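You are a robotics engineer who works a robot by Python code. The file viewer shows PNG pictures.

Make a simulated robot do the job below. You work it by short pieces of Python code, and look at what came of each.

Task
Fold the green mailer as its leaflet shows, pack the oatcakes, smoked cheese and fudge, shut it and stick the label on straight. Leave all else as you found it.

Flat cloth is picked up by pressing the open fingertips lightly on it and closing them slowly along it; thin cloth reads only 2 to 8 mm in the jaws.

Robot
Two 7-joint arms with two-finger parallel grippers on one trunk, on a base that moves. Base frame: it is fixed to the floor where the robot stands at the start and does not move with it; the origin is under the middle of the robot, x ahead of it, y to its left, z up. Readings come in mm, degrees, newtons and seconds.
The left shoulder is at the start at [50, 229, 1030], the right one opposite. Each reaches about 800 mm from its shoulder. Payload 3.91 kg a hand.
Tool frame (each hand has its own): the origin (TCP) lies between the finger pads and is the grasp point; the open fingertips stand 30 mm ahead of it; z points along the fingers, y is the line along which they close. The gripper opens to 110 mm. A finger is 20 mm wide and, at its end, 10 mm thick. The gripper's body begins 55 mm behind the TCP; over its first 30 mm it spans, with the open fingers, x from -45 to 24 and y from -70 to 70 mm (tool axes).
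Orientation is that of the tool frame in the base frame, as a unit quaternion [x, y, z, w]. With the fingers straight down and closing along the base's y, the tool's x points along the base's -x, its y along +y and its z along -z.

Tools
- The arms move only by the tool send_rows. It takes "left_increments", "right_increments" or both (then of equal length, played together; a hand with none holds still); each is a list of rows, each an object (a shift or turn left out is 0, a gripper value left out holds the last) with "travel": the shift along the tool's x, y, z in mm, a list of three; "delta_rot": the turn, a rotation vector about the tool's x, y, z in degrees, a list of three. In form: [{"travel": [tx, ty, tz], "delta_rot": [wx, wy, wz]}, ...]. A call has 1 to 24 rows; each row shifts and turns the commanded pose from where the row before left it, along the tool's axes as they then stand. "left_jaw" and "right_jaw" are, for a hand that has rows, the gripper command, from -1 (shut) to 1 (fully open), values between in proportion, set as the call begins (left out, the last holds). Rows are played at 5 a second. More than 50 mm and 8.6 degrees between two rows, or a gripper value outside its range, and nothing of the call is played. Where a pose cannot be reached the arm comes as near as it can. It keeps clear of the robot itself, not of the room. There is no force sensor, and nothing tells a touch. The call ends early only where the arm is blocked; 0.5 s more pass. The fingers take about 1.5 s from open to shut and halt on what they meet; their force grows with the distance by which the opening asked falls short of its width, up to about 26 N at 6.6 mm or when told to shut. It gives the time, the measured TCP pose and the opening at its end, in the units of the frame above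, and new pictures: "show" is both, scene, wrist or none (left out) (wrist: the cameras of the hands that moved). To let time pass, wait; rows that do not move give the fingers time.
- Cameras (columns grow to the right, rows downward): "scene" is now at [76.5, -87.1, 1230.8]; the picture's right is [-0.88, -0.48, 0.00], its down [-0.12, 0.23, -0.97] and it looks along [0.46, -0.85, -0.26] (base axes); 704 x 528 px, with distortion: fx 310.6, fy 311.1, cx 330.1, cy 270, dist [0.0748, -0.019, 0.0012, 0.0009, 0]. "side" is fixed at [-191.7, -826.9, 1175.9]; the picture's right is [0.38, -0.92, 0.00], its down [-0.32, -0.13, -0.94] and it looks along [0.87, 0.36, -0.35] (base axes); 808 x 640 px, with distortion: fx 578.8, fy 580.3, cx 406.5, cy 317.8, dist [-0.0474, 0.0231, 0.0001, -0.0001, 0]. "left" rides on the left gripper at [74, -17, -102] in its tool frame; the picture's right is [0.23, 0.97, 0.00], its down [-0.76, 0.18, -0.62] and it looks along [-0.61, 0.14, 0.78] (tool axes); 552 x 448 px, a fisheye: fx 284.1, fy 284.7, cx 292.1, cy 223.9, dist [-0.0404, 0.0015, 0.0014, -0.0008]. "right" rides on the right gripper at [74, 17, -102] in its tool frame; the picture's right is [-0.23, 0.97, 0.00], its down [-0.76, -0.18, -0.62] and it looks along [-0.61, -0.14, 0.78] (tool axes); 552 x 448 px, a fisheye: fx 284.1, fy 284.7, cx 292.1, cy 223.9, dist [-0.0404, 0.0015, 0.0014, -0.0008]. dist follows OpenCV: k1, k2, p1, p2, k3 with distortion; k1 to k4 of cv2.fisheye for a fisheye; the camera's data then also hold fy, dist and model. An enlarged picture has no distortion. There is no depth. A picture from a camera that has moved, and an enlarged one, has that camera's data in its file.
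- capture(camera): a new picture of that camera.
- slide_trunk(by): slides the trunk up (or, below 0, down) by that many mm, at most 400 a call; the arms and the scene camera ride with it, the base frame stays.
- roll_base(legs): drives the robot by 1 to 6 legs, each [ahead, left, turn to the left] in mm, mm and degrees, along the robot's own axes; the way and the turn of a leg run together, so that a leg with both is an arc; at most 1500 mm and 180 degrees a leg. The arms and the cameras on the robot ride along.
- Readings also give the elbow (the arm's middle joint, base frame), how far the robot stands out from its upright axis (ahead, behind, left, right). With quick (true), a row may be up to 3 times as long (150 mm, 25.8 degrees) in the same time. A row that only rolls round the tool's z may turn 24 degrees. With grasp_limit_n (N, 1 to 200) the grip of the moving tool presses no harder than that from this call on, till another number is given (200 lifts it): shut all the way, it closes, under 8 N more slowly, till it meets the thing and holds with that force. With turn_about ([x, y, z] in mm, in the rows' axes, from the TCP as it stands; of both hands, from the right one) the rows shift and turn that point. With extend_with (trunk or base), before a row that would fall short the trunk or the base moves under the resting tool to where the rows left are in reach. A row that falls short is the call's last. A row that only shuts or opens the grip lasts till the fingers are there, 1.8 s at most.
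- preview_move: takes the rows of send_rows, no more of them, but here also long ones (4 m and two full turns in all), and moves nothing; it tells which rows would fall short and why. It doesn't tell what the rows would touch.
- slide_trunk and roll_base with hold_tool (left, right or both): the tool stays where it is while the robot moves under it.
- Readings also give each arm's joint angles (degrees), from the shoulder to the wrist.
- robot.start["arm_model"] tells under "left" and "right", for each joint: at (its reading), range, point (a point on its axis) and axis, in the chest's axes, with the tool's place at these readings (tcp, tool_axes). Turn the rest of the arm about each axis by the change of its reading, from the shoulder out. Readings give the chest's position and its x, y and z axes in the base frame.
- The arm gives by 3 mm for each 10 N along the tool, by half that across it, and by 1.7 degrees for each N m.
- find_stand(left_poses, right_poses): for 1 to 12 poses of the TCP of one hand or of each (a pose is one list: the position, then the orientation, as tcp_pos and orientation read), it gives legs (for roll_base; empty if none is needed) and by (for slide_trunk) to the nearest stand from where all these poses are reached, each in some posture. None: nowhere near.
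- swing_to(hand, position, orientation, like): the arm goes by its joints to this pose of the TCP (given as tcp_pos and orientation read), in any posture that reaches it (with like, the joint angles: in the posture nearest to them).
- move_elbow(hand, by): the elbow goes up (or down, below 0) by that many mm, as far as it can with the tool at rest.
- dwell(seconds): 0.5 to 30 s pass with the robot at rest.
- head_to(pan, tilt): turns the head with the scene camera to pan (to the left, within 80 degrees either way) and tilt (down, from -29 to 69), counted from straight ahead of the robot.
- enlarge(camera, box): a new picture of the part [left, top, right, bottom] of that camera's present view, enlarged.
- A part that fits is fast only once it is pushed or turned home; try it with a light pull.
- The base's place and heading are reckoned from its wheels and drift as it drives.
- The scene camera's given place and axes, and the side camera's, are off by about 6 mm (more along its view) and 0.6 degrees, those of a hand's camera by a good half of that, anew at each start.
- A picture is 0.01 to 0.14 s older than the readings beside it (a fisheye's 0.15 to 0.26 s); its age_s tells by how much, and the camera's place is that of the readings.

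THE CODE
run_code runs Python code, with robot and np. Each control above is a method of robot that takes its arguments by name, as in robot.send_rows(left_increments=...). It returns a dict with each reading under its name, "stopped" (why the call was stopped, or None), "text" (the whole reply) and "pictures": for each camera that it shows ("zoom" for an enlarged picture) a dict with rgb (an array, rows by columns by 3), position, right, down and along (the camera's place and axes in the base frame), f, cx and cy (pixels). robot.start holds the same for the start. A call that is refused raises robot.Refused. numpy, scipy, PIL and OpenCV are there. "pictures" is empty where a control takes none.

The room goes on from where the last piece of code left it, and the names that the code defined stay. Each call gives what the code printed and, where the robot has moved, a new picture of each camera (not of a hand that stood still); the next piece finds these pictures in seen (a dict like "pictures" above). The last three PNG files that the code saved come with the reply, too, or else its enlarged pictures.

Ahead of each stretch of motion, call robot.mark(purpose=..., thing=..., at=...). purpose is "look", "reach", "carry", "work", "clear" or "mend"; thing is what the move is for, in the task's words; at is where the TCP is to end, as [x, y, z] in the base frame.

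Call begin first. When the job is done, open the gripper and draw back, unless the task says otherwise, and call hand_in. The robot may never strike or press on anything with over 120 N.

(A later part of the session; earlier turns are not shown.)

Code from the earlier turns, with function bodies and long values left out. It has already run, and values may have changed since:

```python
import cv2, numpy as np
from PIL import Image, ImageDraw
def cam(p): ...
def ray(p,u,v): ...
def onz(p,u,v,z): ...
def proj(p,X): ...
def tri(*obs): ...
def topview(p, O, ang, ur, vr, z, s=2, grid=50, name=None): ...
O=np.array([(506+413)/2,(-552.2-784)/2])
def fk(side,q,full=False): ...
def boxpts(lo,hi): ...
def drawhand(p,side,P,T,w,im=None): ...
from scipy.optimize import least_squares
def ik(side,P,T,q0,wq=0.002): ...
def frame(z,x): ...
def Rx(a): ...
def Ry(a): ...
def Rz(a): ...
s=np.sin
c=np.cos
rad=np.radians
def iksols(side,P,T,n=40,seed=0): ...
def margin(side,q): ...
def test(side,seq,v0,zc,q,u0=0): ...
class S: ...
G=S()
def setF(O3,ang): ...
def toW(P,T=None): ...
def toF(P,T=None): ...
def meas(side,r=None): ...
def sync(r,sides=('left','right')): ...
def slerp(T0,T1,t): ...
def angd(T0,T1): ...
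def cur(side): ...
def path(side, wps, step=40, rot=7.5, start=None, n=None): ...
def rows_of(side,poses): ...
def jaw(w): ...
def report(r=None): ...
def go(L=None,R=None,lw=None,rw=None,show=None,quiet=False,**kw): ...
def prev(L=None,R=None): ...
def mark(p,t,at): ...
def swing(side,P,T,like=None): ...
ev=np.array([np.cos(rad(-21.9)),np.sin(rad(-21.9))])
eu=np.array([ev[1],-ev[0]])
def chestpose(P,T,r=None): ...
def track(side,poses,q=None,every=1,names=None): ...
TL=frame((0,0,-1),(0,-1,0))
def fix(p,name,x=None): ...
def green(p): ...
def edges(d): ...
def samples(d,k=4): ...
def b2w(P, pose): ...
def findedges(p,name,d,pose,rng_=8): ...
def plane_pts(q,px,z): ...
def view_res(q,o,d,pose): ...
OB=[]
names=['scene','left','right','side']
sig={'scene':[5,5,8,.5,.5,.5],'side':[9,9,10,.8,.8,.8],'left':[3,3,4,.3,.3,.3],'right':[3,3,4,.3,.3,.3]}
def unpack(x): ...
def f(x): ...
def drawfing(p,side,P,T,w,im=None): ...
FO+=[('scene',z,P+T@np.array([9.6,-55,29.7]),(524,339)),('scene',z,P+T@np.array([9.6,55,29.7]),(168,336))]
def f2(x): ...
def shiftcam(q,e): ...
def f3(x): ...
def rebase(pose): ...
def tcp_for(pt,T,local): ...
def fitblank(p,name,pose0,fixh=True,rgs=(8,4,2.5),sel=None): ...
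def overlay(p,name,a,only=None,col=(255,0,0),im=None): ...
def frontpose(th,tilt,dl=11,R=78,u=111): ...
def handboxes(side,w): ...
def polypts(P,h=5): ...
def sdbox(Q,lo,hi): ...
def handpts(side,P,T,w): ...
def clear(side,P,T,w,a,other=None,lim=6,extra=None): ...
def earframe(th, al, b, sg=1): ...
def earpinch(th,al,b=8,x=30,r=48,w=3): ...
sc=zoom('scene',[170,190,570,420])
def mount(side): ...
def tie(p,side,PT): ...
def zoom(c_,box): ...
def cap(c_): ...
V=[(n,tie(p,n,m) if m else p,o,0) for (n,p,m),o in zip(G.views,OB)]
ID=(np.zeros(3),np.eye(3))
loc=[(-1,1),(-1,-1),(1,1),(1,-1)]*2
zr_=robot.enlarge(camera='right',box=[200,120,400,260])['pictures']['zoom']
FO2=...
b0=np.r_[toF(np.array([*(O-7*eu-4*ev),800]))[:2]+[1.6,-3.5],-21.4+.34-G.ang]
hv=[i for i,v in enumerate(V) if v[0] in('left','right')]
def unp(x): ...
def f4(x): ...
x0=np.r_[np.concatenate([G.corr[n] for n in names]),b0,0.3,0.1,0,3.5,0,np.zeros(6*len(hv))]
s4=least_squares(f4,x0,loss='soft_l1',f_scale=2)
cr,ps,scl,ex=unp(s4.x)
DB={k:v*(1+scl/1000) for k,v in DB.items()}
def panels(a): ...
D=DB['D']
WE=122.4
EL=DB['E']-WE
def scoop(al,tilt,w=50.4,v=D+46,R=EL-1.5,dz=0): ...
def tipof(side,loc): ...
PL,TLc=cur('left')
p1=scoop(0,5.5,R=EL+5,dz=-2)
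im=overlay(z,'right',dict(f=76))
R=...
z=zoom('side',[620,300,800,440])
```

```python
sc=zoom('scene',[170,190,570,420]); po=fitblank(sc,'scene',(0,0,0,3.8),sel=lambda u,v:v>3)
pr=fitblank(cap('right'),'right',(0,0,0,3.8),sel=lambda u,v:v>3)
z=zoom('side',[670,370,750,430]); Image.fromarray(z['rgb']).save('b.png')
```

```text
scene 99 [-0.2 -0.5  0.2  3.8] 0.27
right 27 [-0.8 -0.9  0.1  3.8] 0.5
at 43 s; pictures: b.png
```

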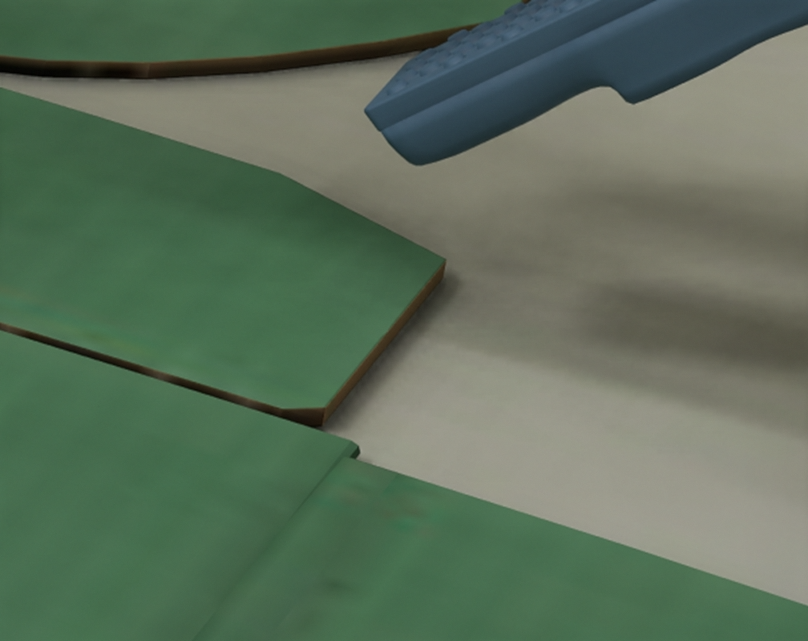

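```python
rebase(po)
def scoop(al,tilt=2.2,w=109.9,v=D+42,R=EL-1.5,dz=0):
    T=frame((-s(rad(tilt)),0,-c(rad(tilt))),(0,1,0)); a=rad(al)
    tip=np.array([WE+R*c(a)+1.0*s(a),v,2.3+R*s(a)-1.0*c(a)+dz]); return tcp_for(tip,T,(0,w/2,30)),T
p1=scoop(0,R=EL+5,dz=-0.7)
R=path('right',[(p1[0]+[4,0,22],p1[1],12),(p1[0]+[0,0,5],p1[1],9),(p1[0],p1[1],3)])
for P,T in R[::2]: print(P.round(0),clear('right',P,T,110,dict(f=76,efR=-10),('left',*cur('left'),110),lim=5))
R+=[scoop(0,R=EL+2,dz=-.7),scoop(0,R=EL,dz=-.7),scoop(0,R=EL-1.2,dz=-.7)]
mark('mend','green mailer right back ear',R[-1][0])
r=go(R=R,rw=110); print(tipof('right',(0,55,30)))
z=zoom('side',[670,370,750,430]); Image.fromarray(z['rgb']).save('a.png')
mark('work','green mailer right back ear',scoop(5)[0])
r=go(R=[scoop(1,R=EL-1.4),scoop(2.5,R=EL-1.6),scoop(5,R=EL-1.8)]); print(tipof('right',(0,55,30)))
z=zoom('side',[670,370,750,430]); Image.fromarray(z['rgb']).save('b.png')
```

```text
[188. 209.  70.] 
[175. 208.  64.] 
[161. 207.  58.] 
[153. 206.  46.] 
[151. 206.  35.] f-/back:4 f+/ebR:4 f+/table:1.9
left  P[-10.1 100.7  34.2] dev[ 1.  -1.6  4.2] rot[ 0.  0. -0.] w=109.8 q=[  74.   13.  -92.   87. -106.   84. -105.] el=[-297.   24.  266.]
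right P[147.4 206.1  33.8] dev[ 2.9 -0.2  1.1] rot[-0.4 -0.7 -0.6] w=110.0 q=[  61.   25.  -64.   71. -117.   92.   38.] el=[323. -41. 220.]
t 45.7 stopped None chest [ -35.4 -334.4  349.5]
[201.61 205.35   2.42]
left  P[-10.2 100.7  34.2] dev[ 0.9 -1.7  4.2] rot[ 0.  0. -0.] w=109.8 q=[  74.   13.  -92.   87. -106.   84. -105.] el=[-297.   24.  266.]
right P[146.5 206.2  38.4] dev[ 2.8 -0.1 -1.6] rot[-0.5 -0.4 -0.4] w=110.0 q=[  62.   25.  -64.   72. -117.   93.   38.] el=[322. -38. 219.]
t 46.7 stopped None chest [ -34.9 -333.7  350.2]
[200.55 205.6    6.72]
at 47 s; pictures: scene, right, side, a.png, b.png
```

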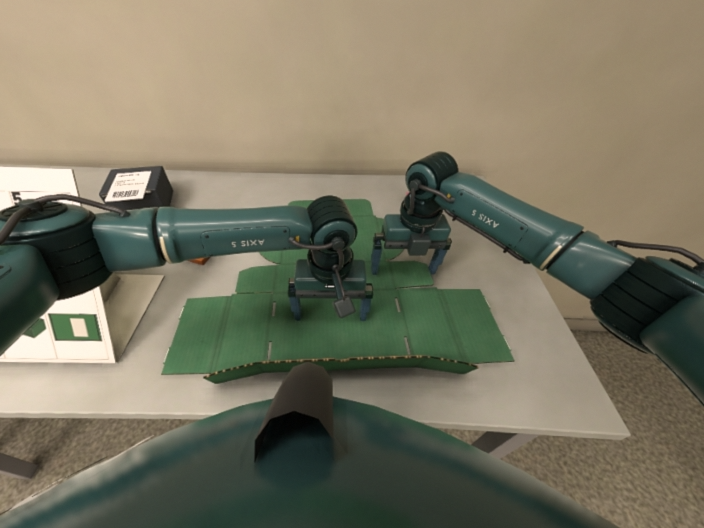

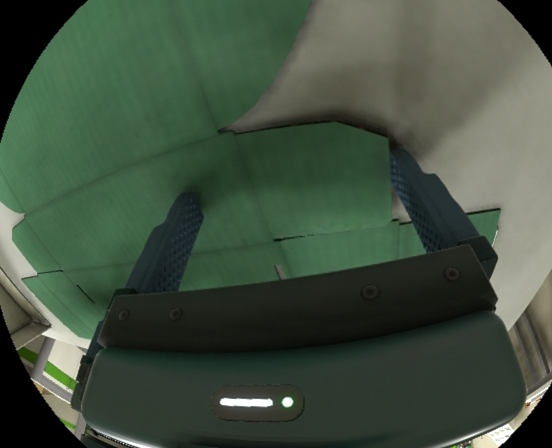

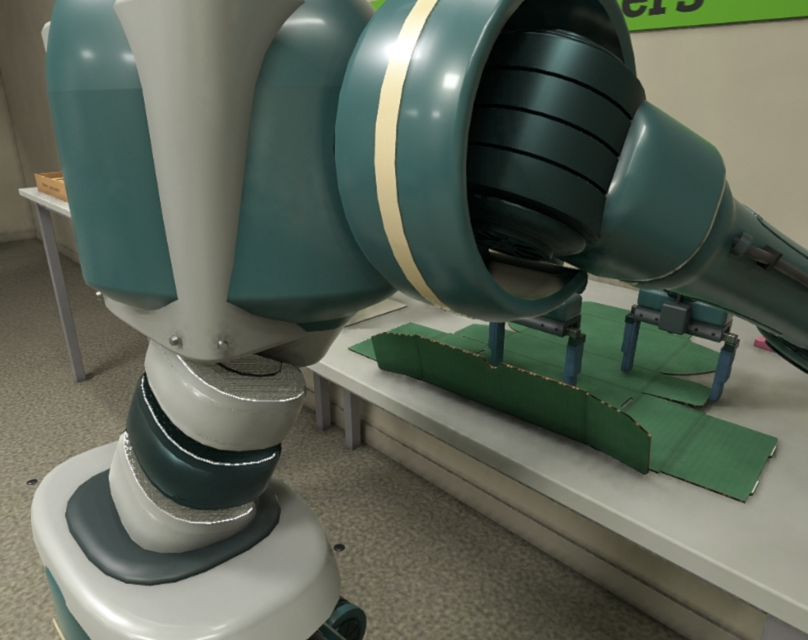

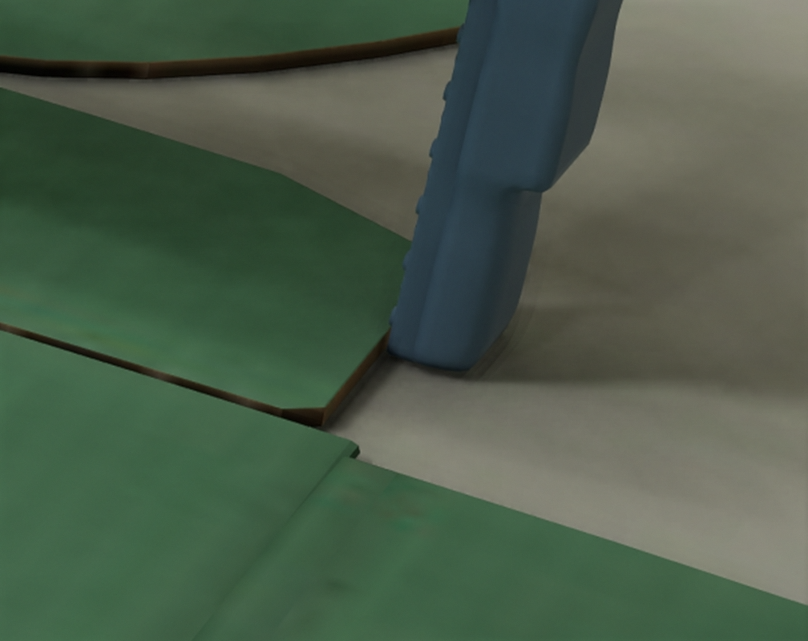

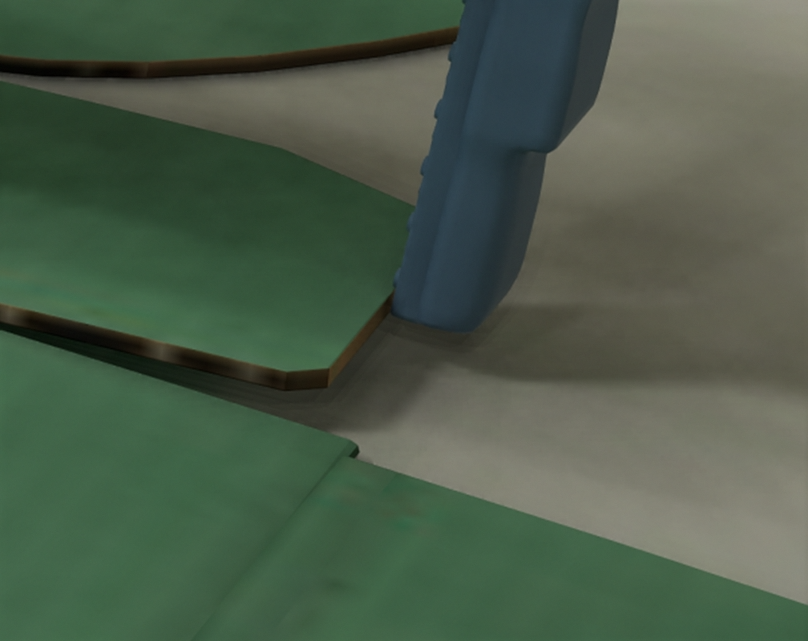

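```python
R=[scoop(al,tl,R=EL-1.8-al/40*0.8) for al,tl in ((8,2.2),(12,3),(17,5),(22,8),(27,12),(32,17),(36,23),(39,29),(40,35))]
prev(R=R)
mark('work','green mailer right back ear',R[-1][0])
r=go(R=R); print(tipof('right',(0,55,30)))
z=zoom('side',[630,320,770,430]); Image.fromarray(z['rgb']).save('b.png')
```

```text
every row is in reach
left  P[-10.2 100.7  34.2] dev[ 0.9 -1.7  4.2] rot[-0.1 -0.   0.1] w=109.8 q=[  74.   12.  -92.   87. -106.   84. -105.] el=[-297.   24.  266.]
right P[152.4 206.8 105.8] dev[0.1 0.6 0.3] rot[-0.1  0.3 -0.3] w=110.0 q=[ 55.  33. -44.  74. -94.  88.  26.] el=[361. -73. 210.]
t 48.8 stopped None chest [ -35.1 -333.8  350.7]
[179.99 206.63  49.54]
at 49 s; pictures: scene, right, side, b.png
```

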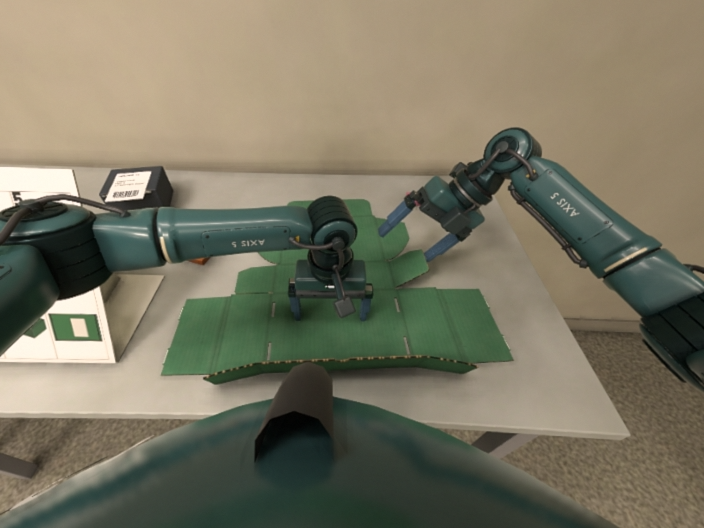

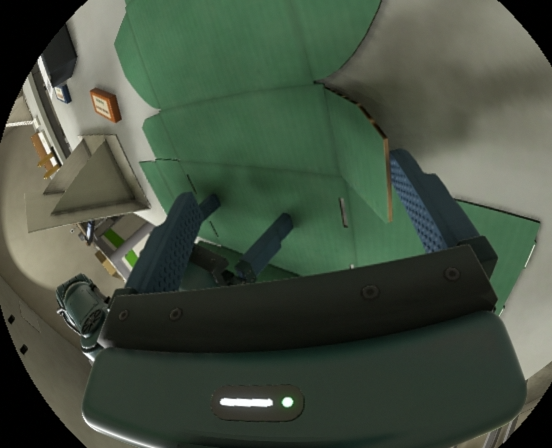

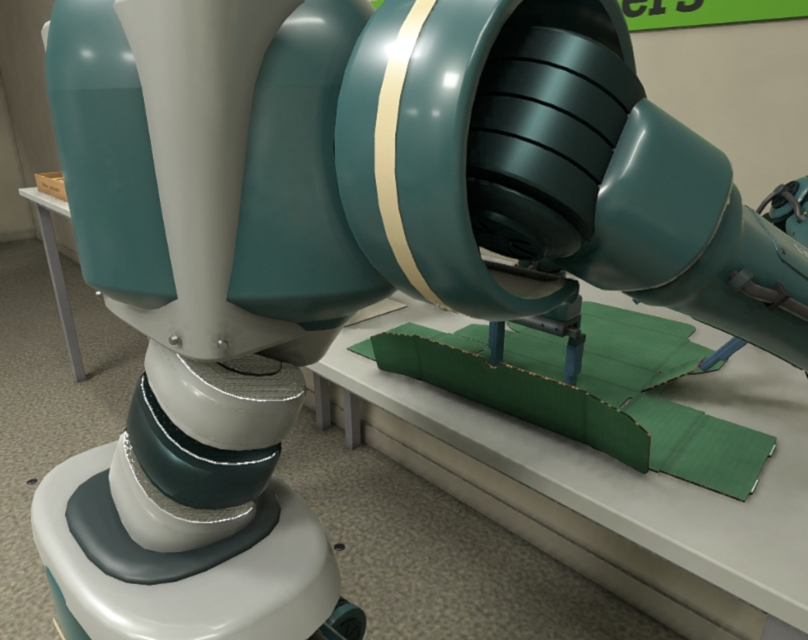

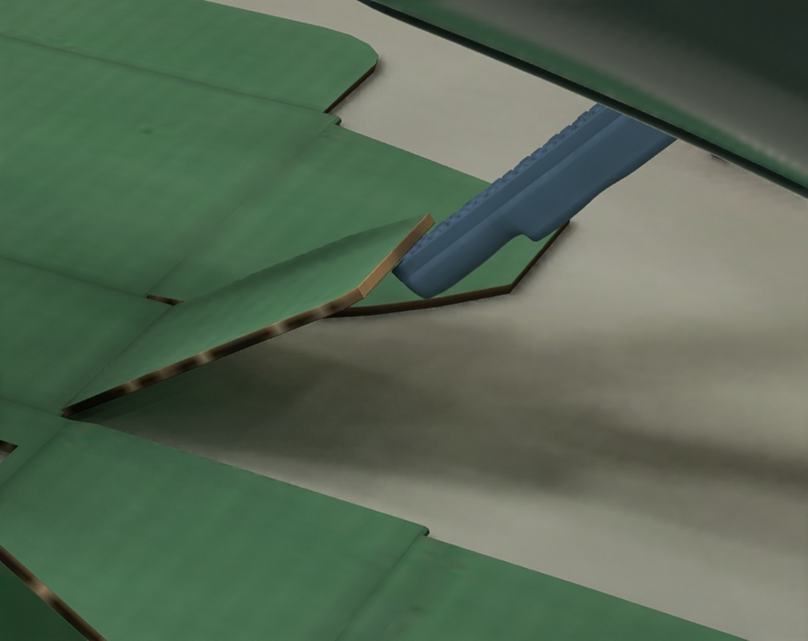

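```python
sc=zoom('scene',[170,190,570,420]); po=fitblank(sc,'scene',(0,0,0,3.8),sel=lambda u,v:v>3 and not(u>150 and 165<v<245))
rebase(po)
print(tipof('right',(0,55,30)))
def earpinch(th,al,b=8,x=30,r=48,w=3):
    M,T=earframe(th,al,b); pt=(M@np.array([x,r,-1.5,1]))[:3]
    return tcp_for(pt,T,(0,w/2,30)),T
R=[scoop(40,40,R=EL-8,dz=-.5),scoop(39.5,45,R=EL-16,dz=-.5),earpinch(0,39,b=2,x=54,r=44,w=110),earpinch(0,38,b=5,x=48,r=46,w=110)]
for P,T in R: print(P.round(0),clear('right',P,T,110,dict(f=76,ebR=39),('left',*cur('left'),110),lim=8))
mark('reach','green mailer right back ear',earpinch(0,36)[0])
R2=[earpinch(0,38-i*.3,b=min(8,5+i),x=46-2.6*i,r=47+min(i,1),w=w) for i,w in enumerate((86,70,56,42,30,20,20))]
prev(R=R+R2)
r=go(R=R,quiet=True)
r=go(R=R2,rw=20)
z=zoom('side',[630,320,770,430]); Image.fromarray(z['rgb']).save('b.png')
z=zoom('scene',[370,215,500,312]); overlay(z,'scene',dict(f=76,ebR=36)).save('a.png')
```

```text
scene 100 [-0.6 -0.1  0.3  3.8] 0.26
[181.7  205.81  49.54]
[153. 206. 104.] f+/ebR:-3
[153. 206. 100.] f+/ebR:-2
[154. 209.  97.] f+/ebR:-0 F+/ebR:5
[151. 213.  92.] f+/ebR:1 F+/ebR:1
every row is in reach
left  P[ -8.9 101.1  34.2] dev[ 1.1 -1.4  4.2] rot[-0.1 -0.   0.1] w=109.8 q=[  74.   12.  -92.   87. -106.   84. -105.] el=[-297.   26.  266.]
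right P[166.4 215.3  44.3] dev[ 0.5 -1.2 -0.4] rot[-0.2  0.3 -0.1] w=20.1 q=[ 54.  24. -41.  42. -81.  93.  -2.] el=[319. -54. 195.]
t 51.8 stopped None chest [ -36.2 -333.5  350.7]
at 52 s; pictures: scene, right, side, b.png, a.png
```

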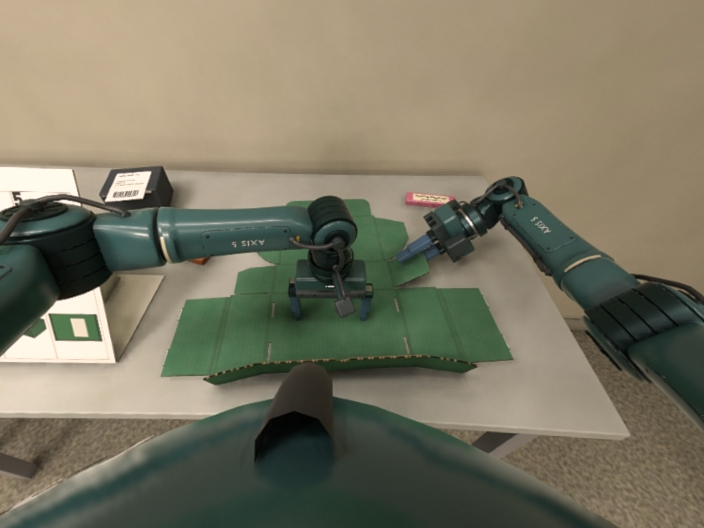

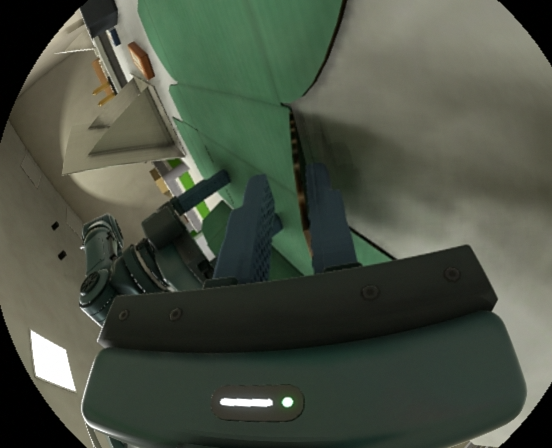

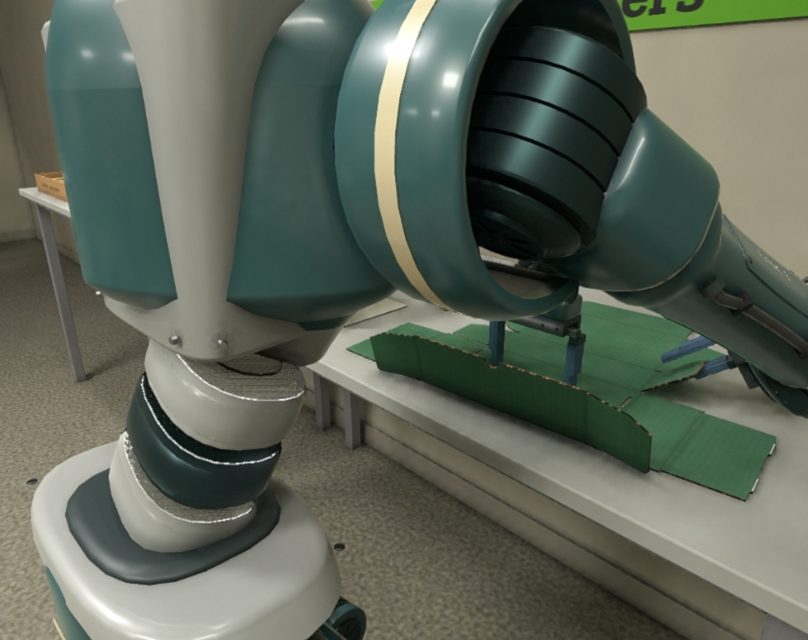

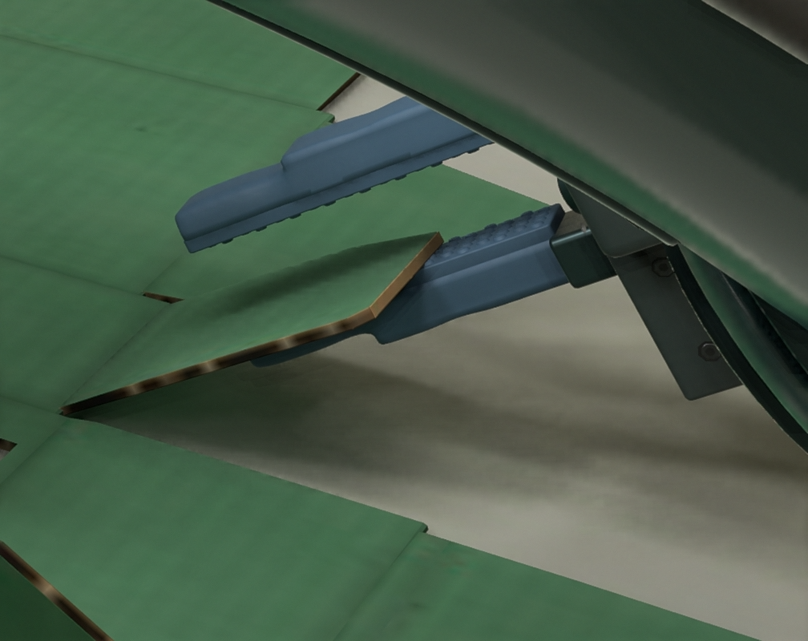

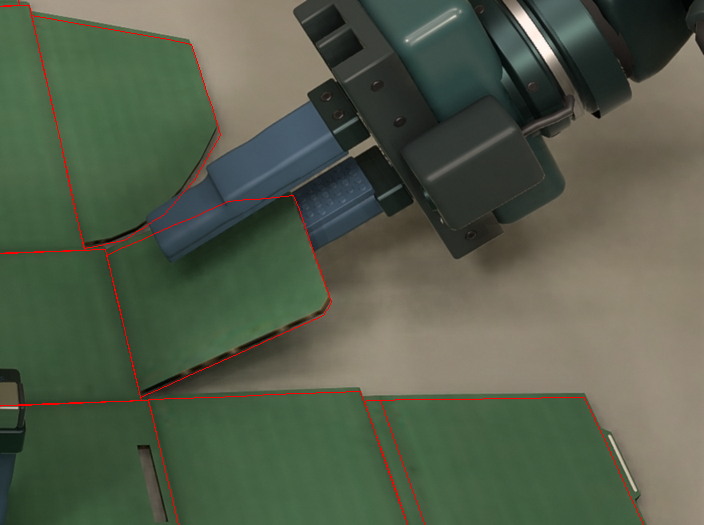

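```python
mark('work','green mailer back wall',earpinch(70,18)[0])
r=go(R=[earpinch(0,36,w=9),earpinch(0,36,w=3),earpinch(0,36,w=3)],rw=0)
TH1=[(3,36),(8,35.5),(14,35),(21,34),(28,33),(35,32),(42,30.5),(49,29),(55,27),(60,25),(65,22),(70,18)]
R=[earpinch(*x) for x in TH1]
print(max(angd(a[1],b[1]) for a,b in zip(R[:-1],R[1:])))
prev(R=R)
r=go(R=R)
z=zoom('scene',[150,60,570,400]); overlay(z,'scene',dict(f=76,b=70,ebR=18)).save('a.png')
z=zoom('side',[400,150,808,500]); overlay(z,'side',dict(f=76,b=70,ebR=18)).save('b.png')
```

```text
left  P[ -8.8 101.2  34.2] dev[ 1.2 -1.4  4.2] rot[-0.1 -0.   0.1] w=109.8 q=[  74.   12.  -92.   87. -106.   84. -105.] el=[-297.   26.  266.]
right P[170.6 215.1  36.6] dev[-0.1 -1.4 -0.8] rot[-0.1 -0.  -0. ] w=2.3 q=[ 55.  23. -41.  40. -81.  93.  -4.] el=[318. -55. 196.]
t 52.9 stopped None chest [ -36.2 -333.5  350.7]
7.1587150103236095
every row is in reach
left  P[ -9.  102.6  34.8] dev[1.  0.1 4.8] rot[ 0.  0. -0.] w=109.7 q=[  74.   12.  -92.   87. -106.   84. -105.] el=[-297.   26.  266.]
right P[179.  164.5  58.2] dev[-0.2 -0.2  0.6] rot[-0.4  0.  -0.2] w=2.4 q=[ 23.  33. -18.  75. -68.  73. -65.] el=[ 368. -183.  115.]
t 55.7 stopped None chest [ -36.2 -333.5  350. ]
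at 56 s; pictures: scene, right, side, a.png, b.png
```

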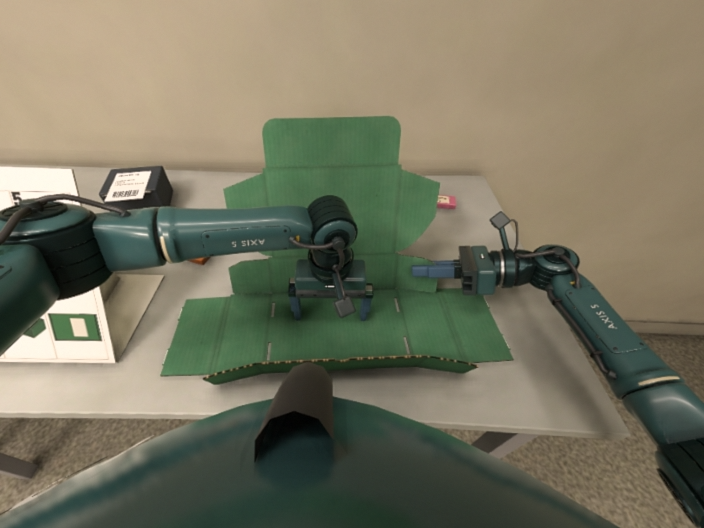

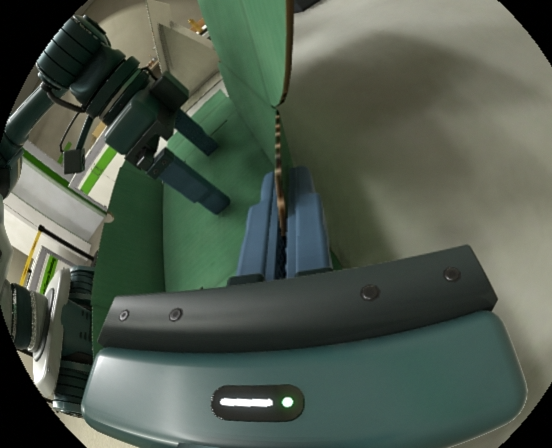

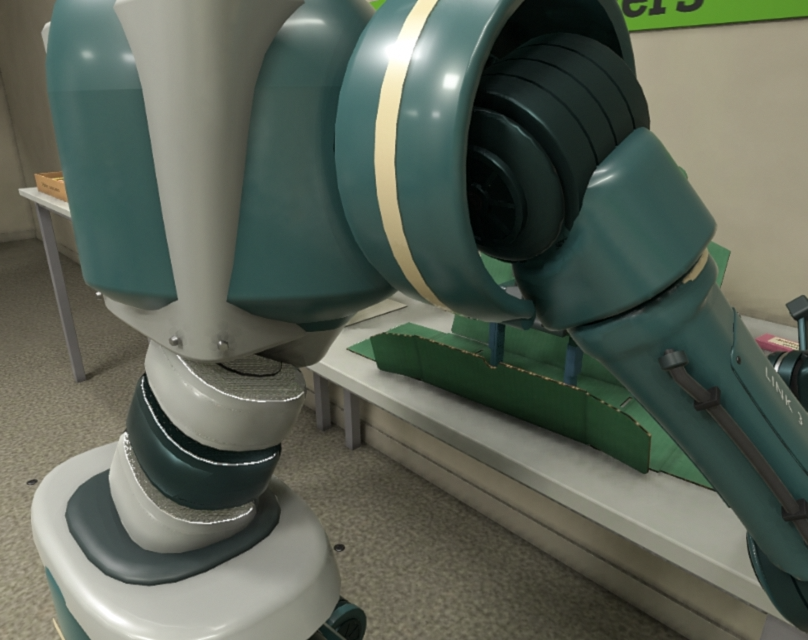

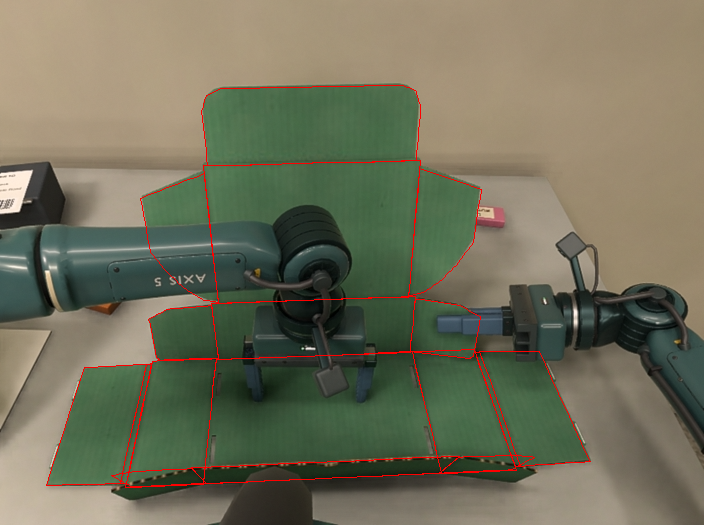

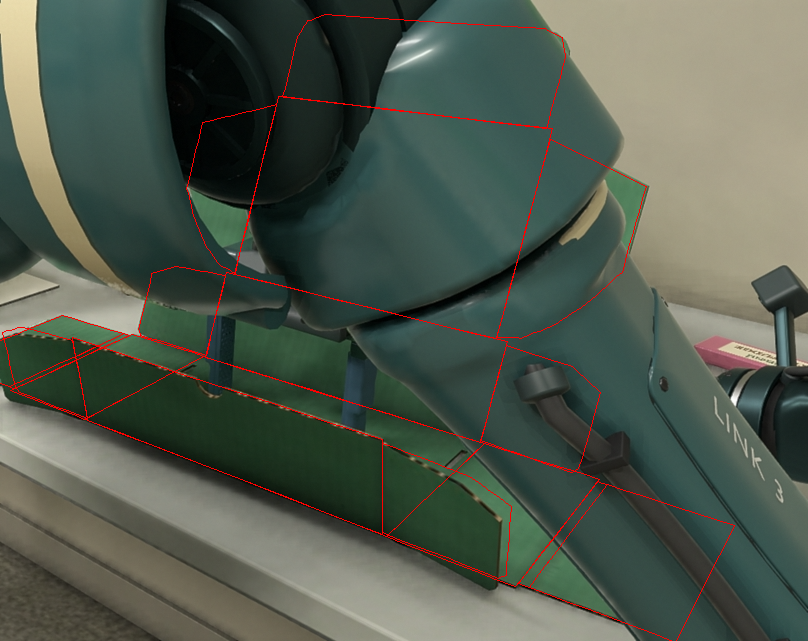

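```python
# leaflet's right edge from the pictures
sc=cap('scene'); q=fix(sc,'scene')
lb=toF(onz(q,115,363,G.O[2]+1)); lbb=toF(onz(q,163,276,G.O[2]+1)); print('leaflet foot',lb,lbb)
o,d_=ray(q,72,168); o=toF(o); d_=d_@G.R; top=o+d_*((lb[0]+3-o[0])/d_[0]); print('top right',top)
print('table right',toF(onz(q,630,435,G.O[2]+1)),toF(onz(q,483,177,G.O[2]+1)))
PL,TLc=cur('left')
L=path('left',[(PL+[0,0,25],TLc,15),((-60,85,120),TLc),((-275,10,125),TLc)])
A=dict(f=76,b=70,ebR=18,efL=-10,efR=-10)
for P,T in L: print(P.round(0),clear('left',P,T,110,A,lim=10))
track('left',L,every=4)
TH2=[(76,13),(82,7.5),(88,2),(94,-2),(101,-5.5),(108,-9),(115,-12.5),(122,-16),(129,-19.5),(136,-23),(142,-25.5),(147,-27.5),(150,-28)]
R=[earpinch(*x) for x in TH2]
print(max(angd(a[1],b[1]) for a,b in zip([cur('right')]+R[:-1],R)))
for x,(P,T) in zip(TH2,R): print(x,clear('right',P,T,3,dict(f=76,b=x[0],ebR=x[1]),lim=9).split('F-/ebR')[-1],'| L:',clear('left',*L[-1],110,dict(f=76,b=x[0]),lim=15))
qq=np.array(G.last['right_joint angles'])
for P,T in R[::2]:
    qq,e=ik('right',*chestpose(P,T),qq,0.02); pts=fk('right',qq,True)[2]; A_=np.array(G.last['chest axes']); print(qq.round(0),toF(A_.T@pts[3]+G.last['chest position']).round(0),toF(A_.T@pts[5]+G.last['chest position']).round(0))
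prev(L=L); prev(R=R)
```

```text
leaflet foot [-367.85   33.78    1.  ] [-351.32  222.05    1.  ]
top right [-364.85  198.87  256.3 ]
table right [ 396.63 -104.62    1.  ] [446.62 559.73   1.  ]
[-10. 103.  42.] f+/base:9 f-/base:9
[-10. 103.  55.] 
[-27.  97.  77.] 
[-43.  91.  98.] 
[-60.  85. 120.] 
[-96.  72. 121.] 
[-132.   60.  122.] 
[-168.   48.  122.] 
[-203.   35.  123.] 
[-239.   22.  124.] 
[-275.   10.  125.] 
0 0.0 [  75.   13.  -92.   88. -105.   84. -105.] margin 31
4 0.0 [  81.   23.  -87.  102.  -98.   91. -102.] margin 24
8 0.0 [  80.   53.  -86.  125.  -97.   90. -108.] margin 19
10 0.0 [  79.   69.  -86.  132.  -97.   88. -118.] margin 12
8.13771139025571
(76, 13) :-0 | L: 
(82, 7.5) :-0 | L: 
(88, 2) :-0 | L: 
(94, -2) :0 | L: 
(101, -5.5) :-0 conn/iR:9 | L: 
(108, -9) :-0 conn/iR:8 | L: 
(115, -12.5) :-0 conn/iR:8 | L: 
(122, -16) :-0 | L: 
(129, -19.5) :-0 | L: 
(136, -23) :-0 | L: 
(142, -25.5) :-0 | L: 
(147, -27.5) :-0 | L: 
(150, -28) :-0 | L: 
[ 25.  31. -17.  70. -66.  79. -75.] [ 356. -170.  115.] [364. 129.  92.]
[ 32.  28. -19.  57. -65.  91. -93.] [ 341. -138.  125.] [370. 158.  81.]
[  36.   27.  -20.   52.  -67.   97. -109.] [ 336. -122.  133.] [369. 173.  84.]
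[  37.   27.  -21.   53.  -70.  100. -122.] [ 336. -117.  138.] [364. 180.  96.]
[  37.   28.  -22.   58.  -74.  100. -133.] [ 342. -120.  139.] [356. 179. 116.]
[  34.   30.  -23.   67.  -78.   97. -142.] [ 352. -133.  136.] [346. 168. 135.]
[  32.   32.  -22.   73.  -80.   94. -147.] [ 359. -146.  132.] [341. 154. 142.]
every row is in reach
every row is in reach
at 56 s; pictures: scene, side
```

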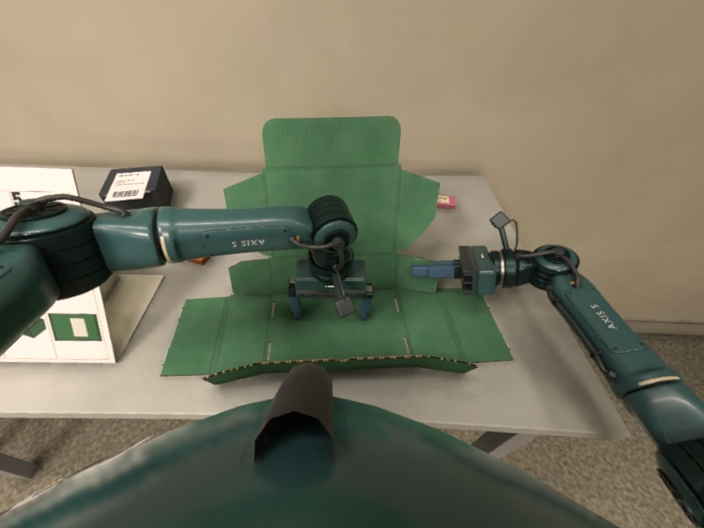

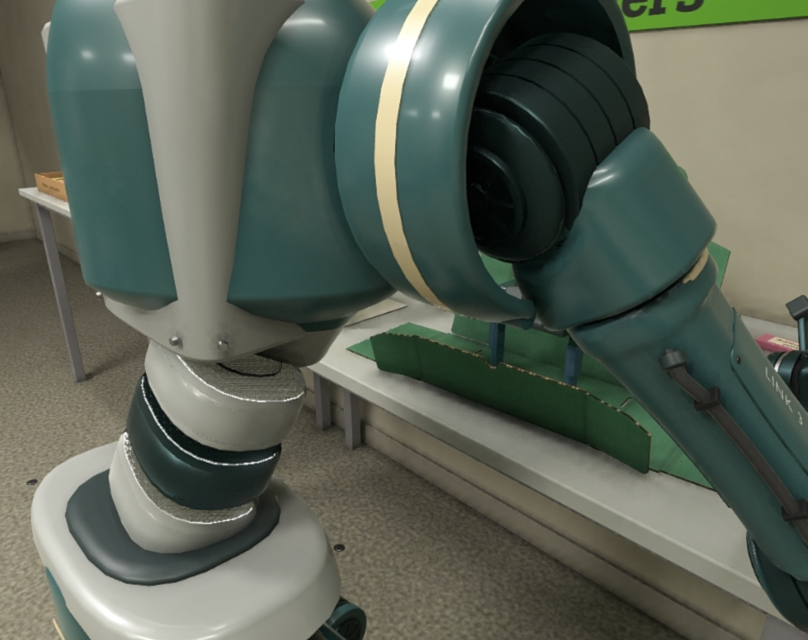

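```python
mark('work','green mailer back wall',R[7][0])
Rr=[cur('right')]*6+R[:8]
r=go(L=L,R=Rr)
z=zoom('scene',[150,30,570,420]); overlay(z,'scene',dict(f=76,b=122,ebR=-16)).save('a.png')
z=cap('left'); overlay(z,'left',dict(f=76,b=122,ebR=-16)).save('b.png')
```

```text
left  P[-274.7   10.5  128.5] dev[0.3 0.5 3.5] rot[ 0.  0. -0.] w=109.8 q=[  78.   69.  -84.  132.  -97.   89. -118.] el=[-539. -131.  324.]
right P[179.3 150.2  54.6] dev[-0.5 -0.4 -0.7] rot[-0.4  0.8  0.1] w=2.4 q=[  37.   27.  -22.   55.  -70.  100. -128.] el=[ 341. -117.  142.]
t 58.8 stopped None chest [ -36.1 -333.1  350. ]
at 59 s; pictures: scene, right, left, side, a.png, b.png
```

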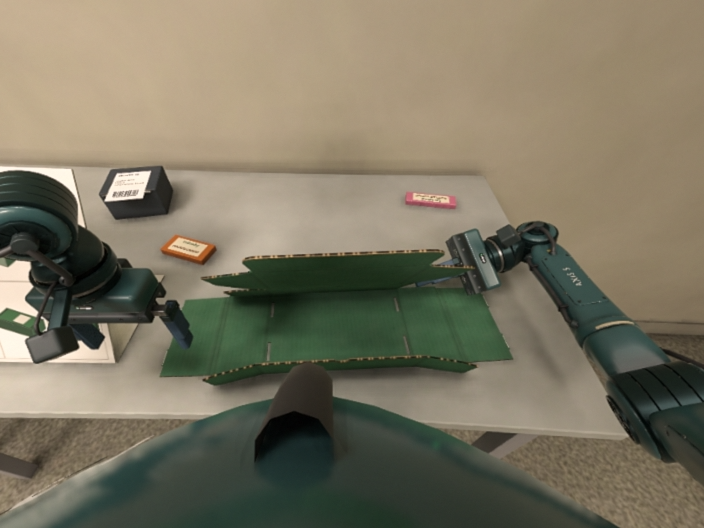

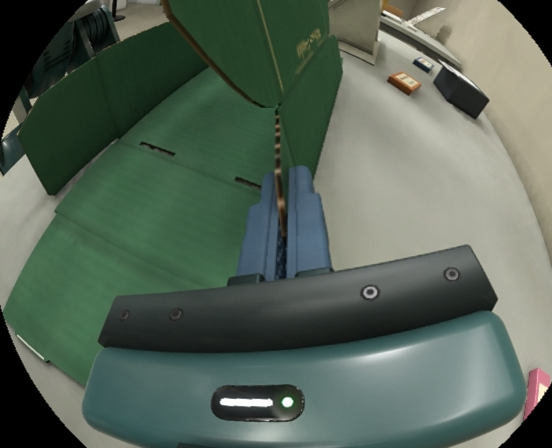

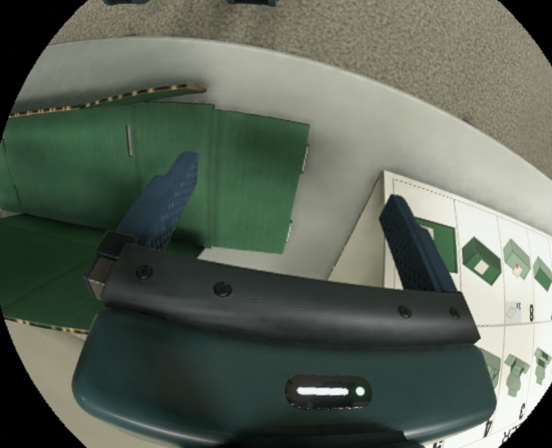

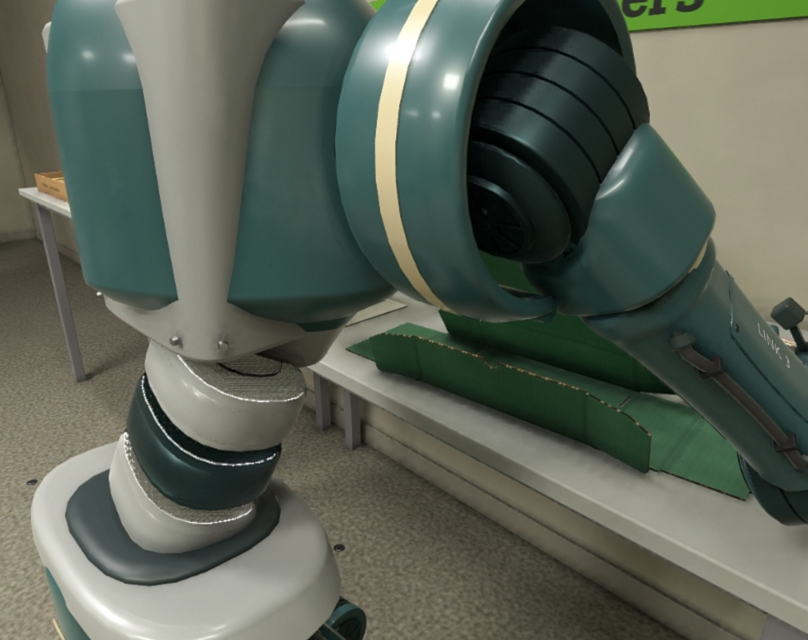

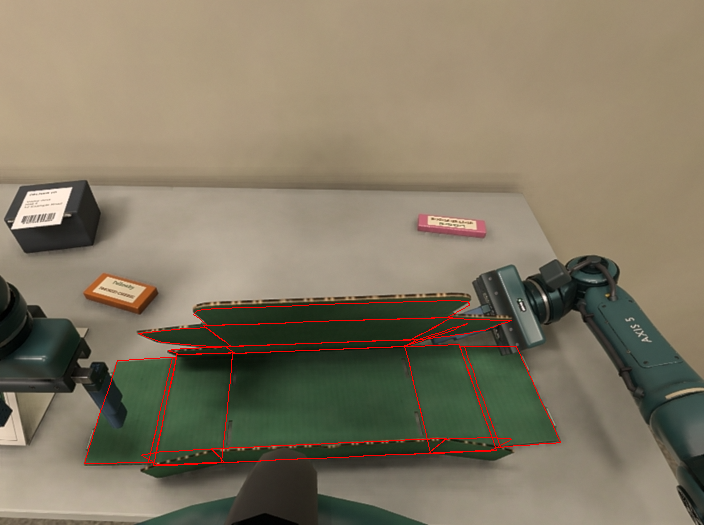

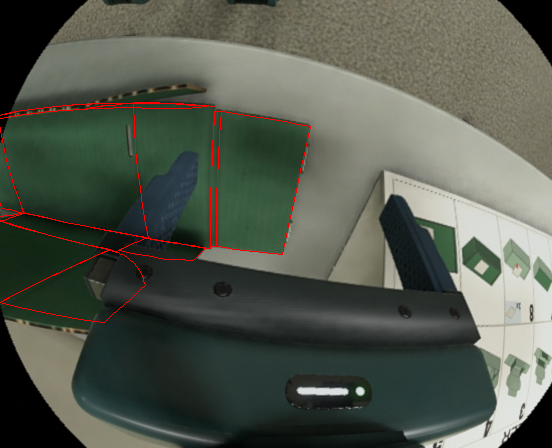

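```python
sync(G.last,('left',))
mark('work','green mailer back wall',R[-1][0])
r=go(R=R[8:]+[R[-1]])
z=zoom('scene',[150,130,570,450]); overlay(z,'scene',dict(f=76,b=150,ebR=-28,ebL=-20)).save('a.png')
back=[earpinch(*x) for x in ((143,-26),(136,-23),(129,-19.5),(122,-16),(115,-12.5),(108,-9),(101,-5.5),(94,-2),(88,2),(83,6))]
pull=[(back[-1][0]+[du,0,0.5],back[-1][1]) for du in (5,14,25,35,42,45)]
prev(R=back+pull)
r=go(R=back+pull)
sc=zoom('scene',[170,190,590,420]); po=fitblank(sc,'scene',(45,0,0,3.8),sel=lambda u,v:3<v<162,rgs=(14,8,4,2.5))
overlay(sc,'scene',dict(f=76,b=83,ebR=6,u=po[0],v=po[1],yaw=po[2])).save('b.png')
```

```text
left  P[-274.7   10.4  128.4] dev[ 0.  -0.1 -0.1] rot[0. 0. 0.] w=109.8 q=[  78.   69.  -84.  132.  -97.   89. -118.] el=[-539. -131.  324.]
right P[174.9 133.8  55.8] dev[-0.2  0.7  3.1] rot[-0.8  1.1 -0.1] w=4.8 q=[  32.   32.  -21.   72.  -79.   94. -146.] el=[ 356. -145.  131.]
t 60.2 stopped None chest [ -36.2 -333.4  349.9]
every row is in reach
left  P[-274.7   10.7  128.4] dev[ 0.   0.2 -0.1] rot[0. 0. 0.] w=109.8 q=[  78.   69.  -84.  132.  -97.   89. -118.] el=[-539. -131.  324.]
right P[227.  163.9  55.3] dev[ 0.2 -0.5 -0. ] rot[-0.5  0.1 -0.1] w=2.1 q=[ 32.  32. -18.  55. -62.  92. -90.] el=[ 363. -142.  135.]
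t 65.1 stopped None chest [ -36.2 -333.   349.8]
Traceback (most recent call last):
  File "code44", line 10, in <module>
    sc=zoom('scene',[170,190,590,420]); po=fitblank(sc,'scene',(45,0,0,3.8),sel=lambda u,v:3<v<162,rgs=(14,8,4,2.5))
                                           ~~~~~~~~^^^^^^^^^^^^^^^^^^^^^^^^^^^^^^^^^^^^^^^^^^^^^^^^^^^^^^^^^^^^^^^^^
  File "code21", line 16, in fitblank
    Pp,_=samples(DB); o=o[[sel(*Pp[int(i)]) for i in o[:,0]]]
                                                     ~^^^^^
IndexError: too many indices for array: array is 1-dimensional, but 2 were indexed
at 65 s; pictures: scene, right, side, a.png
```

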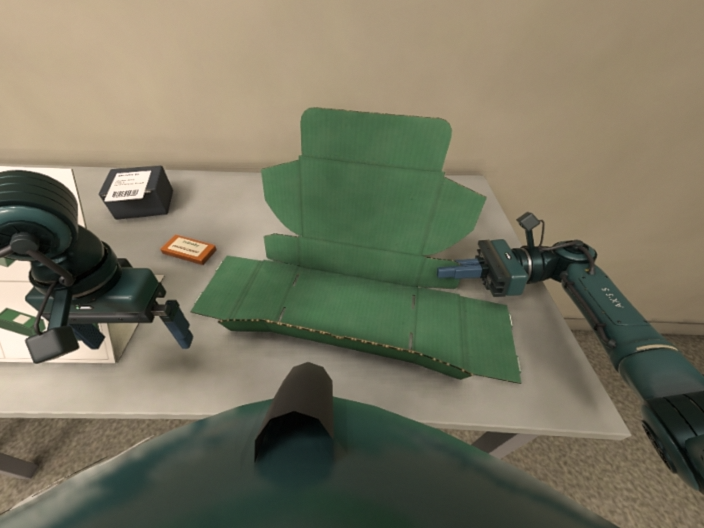

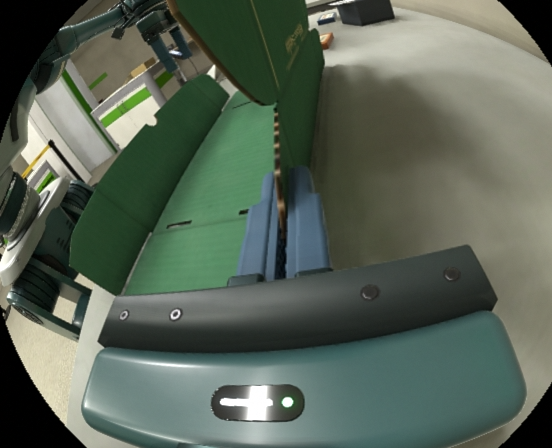

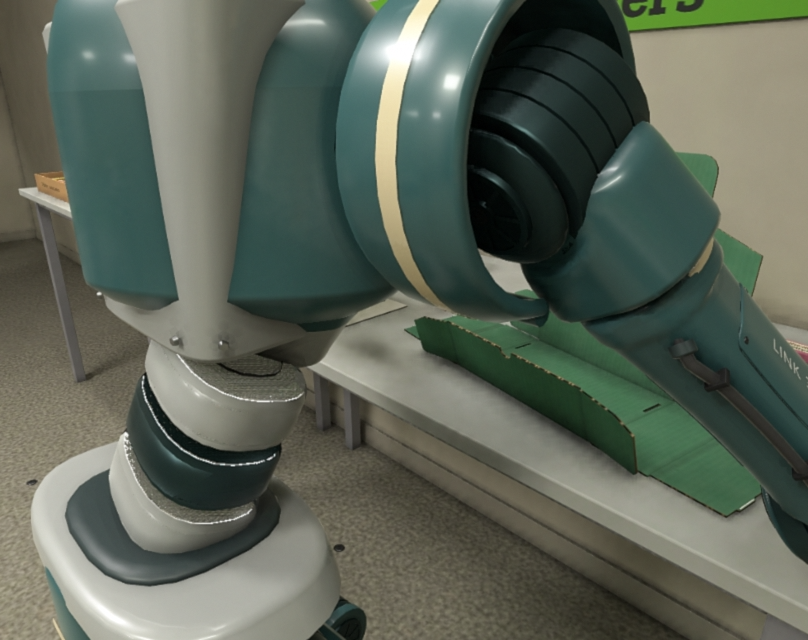

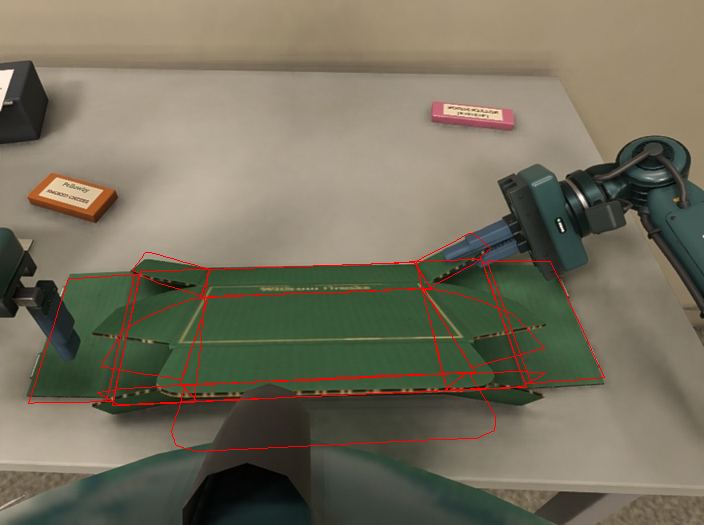

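```python
sc=zoom('scene',[170,190,590,420]); q=fix(cap('scene'),'scene')
a=toF(onz(q,191,311,G.O[2]+3.8)); b=toF(onz(q,520,383,G.O[2]+3.8)); print(a,b)
yaw=np.degrees(np.arctan2(b[1]-a[1],b[0]-a[0])); m=(a+b)/2-Rz(yaw)@[0,6,0]; print(m,yaw)
po=fitblank(sc,'scene',(m[0],m[1],yaw,3.8),sel=lambda u,v:3<v<162)
A=dict(f=76,b=83,ebR=-7,u=po[0],v=po[1],yaw=po[2],efL=-10,efR=-10)
overlay(zoom('scene',[150,90,570,410]),'scene',A).save('b.png')
print('cheese',[toF(onz(q,x,y,G.O[2]+1)).round(0) for x,y in ((161,250),(201,265),(216,251))])
```

```text
[-271.04  128.63    3.8 ] [279.89 -30.93   3.8 ]
[ 2.75 43.08  3.8 ] -16.152592669608907
scene 92 [  2.3  42.4 -16.    3.8] 0.42
cheese [array([-379.,  300.,    1.]), array([-282.,  250.,    1.]), array([-258.,  292.,    1.])]
at 65 s; pictures: b.png
```

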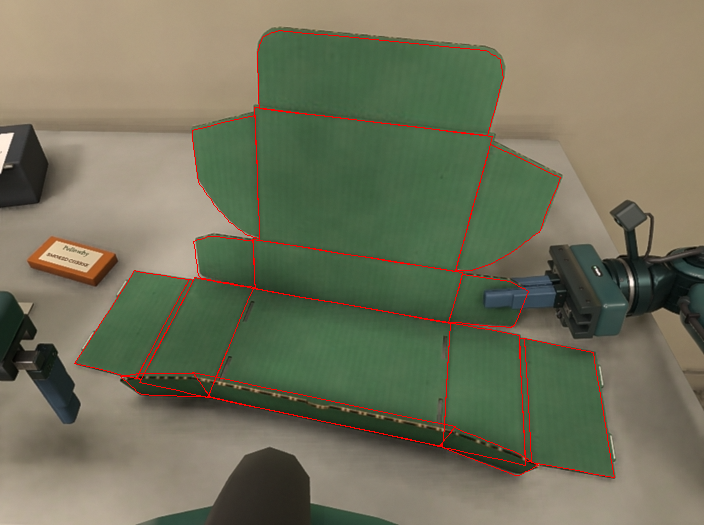

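```python
L=path('left',[((-215,60,128),TL),((-100,112,125),TL),((-75,118,95),TL,25),((-75,116,40),TL,20)])
for P,T in L: print(P.round(0),clear('left',P,T,110,A,lim=8))
L2=path('left',[((-75,80,39),TL,18),((-75,20,39),TL,15),((-75,12,39),TL,5)],start=L[-1])
prev(L=L+L2)
```

```text
[-245.   35.  128.] 
[-215.   60.  128.] 
[-186.   73.  127.] 
[-158.   86.  126.] 
[-129.   99.  126.] 
[-100.  112.  125.] 
[-88. 115. 110.] 
[-75. 118.  95.] 
[-75. 117.  77.] 
[-75. 117.  58.] 
[-75. 116.  40.] f-/base:6 f+/oL:6
every row is in reach
at 65 s; pictures: scene, side
```

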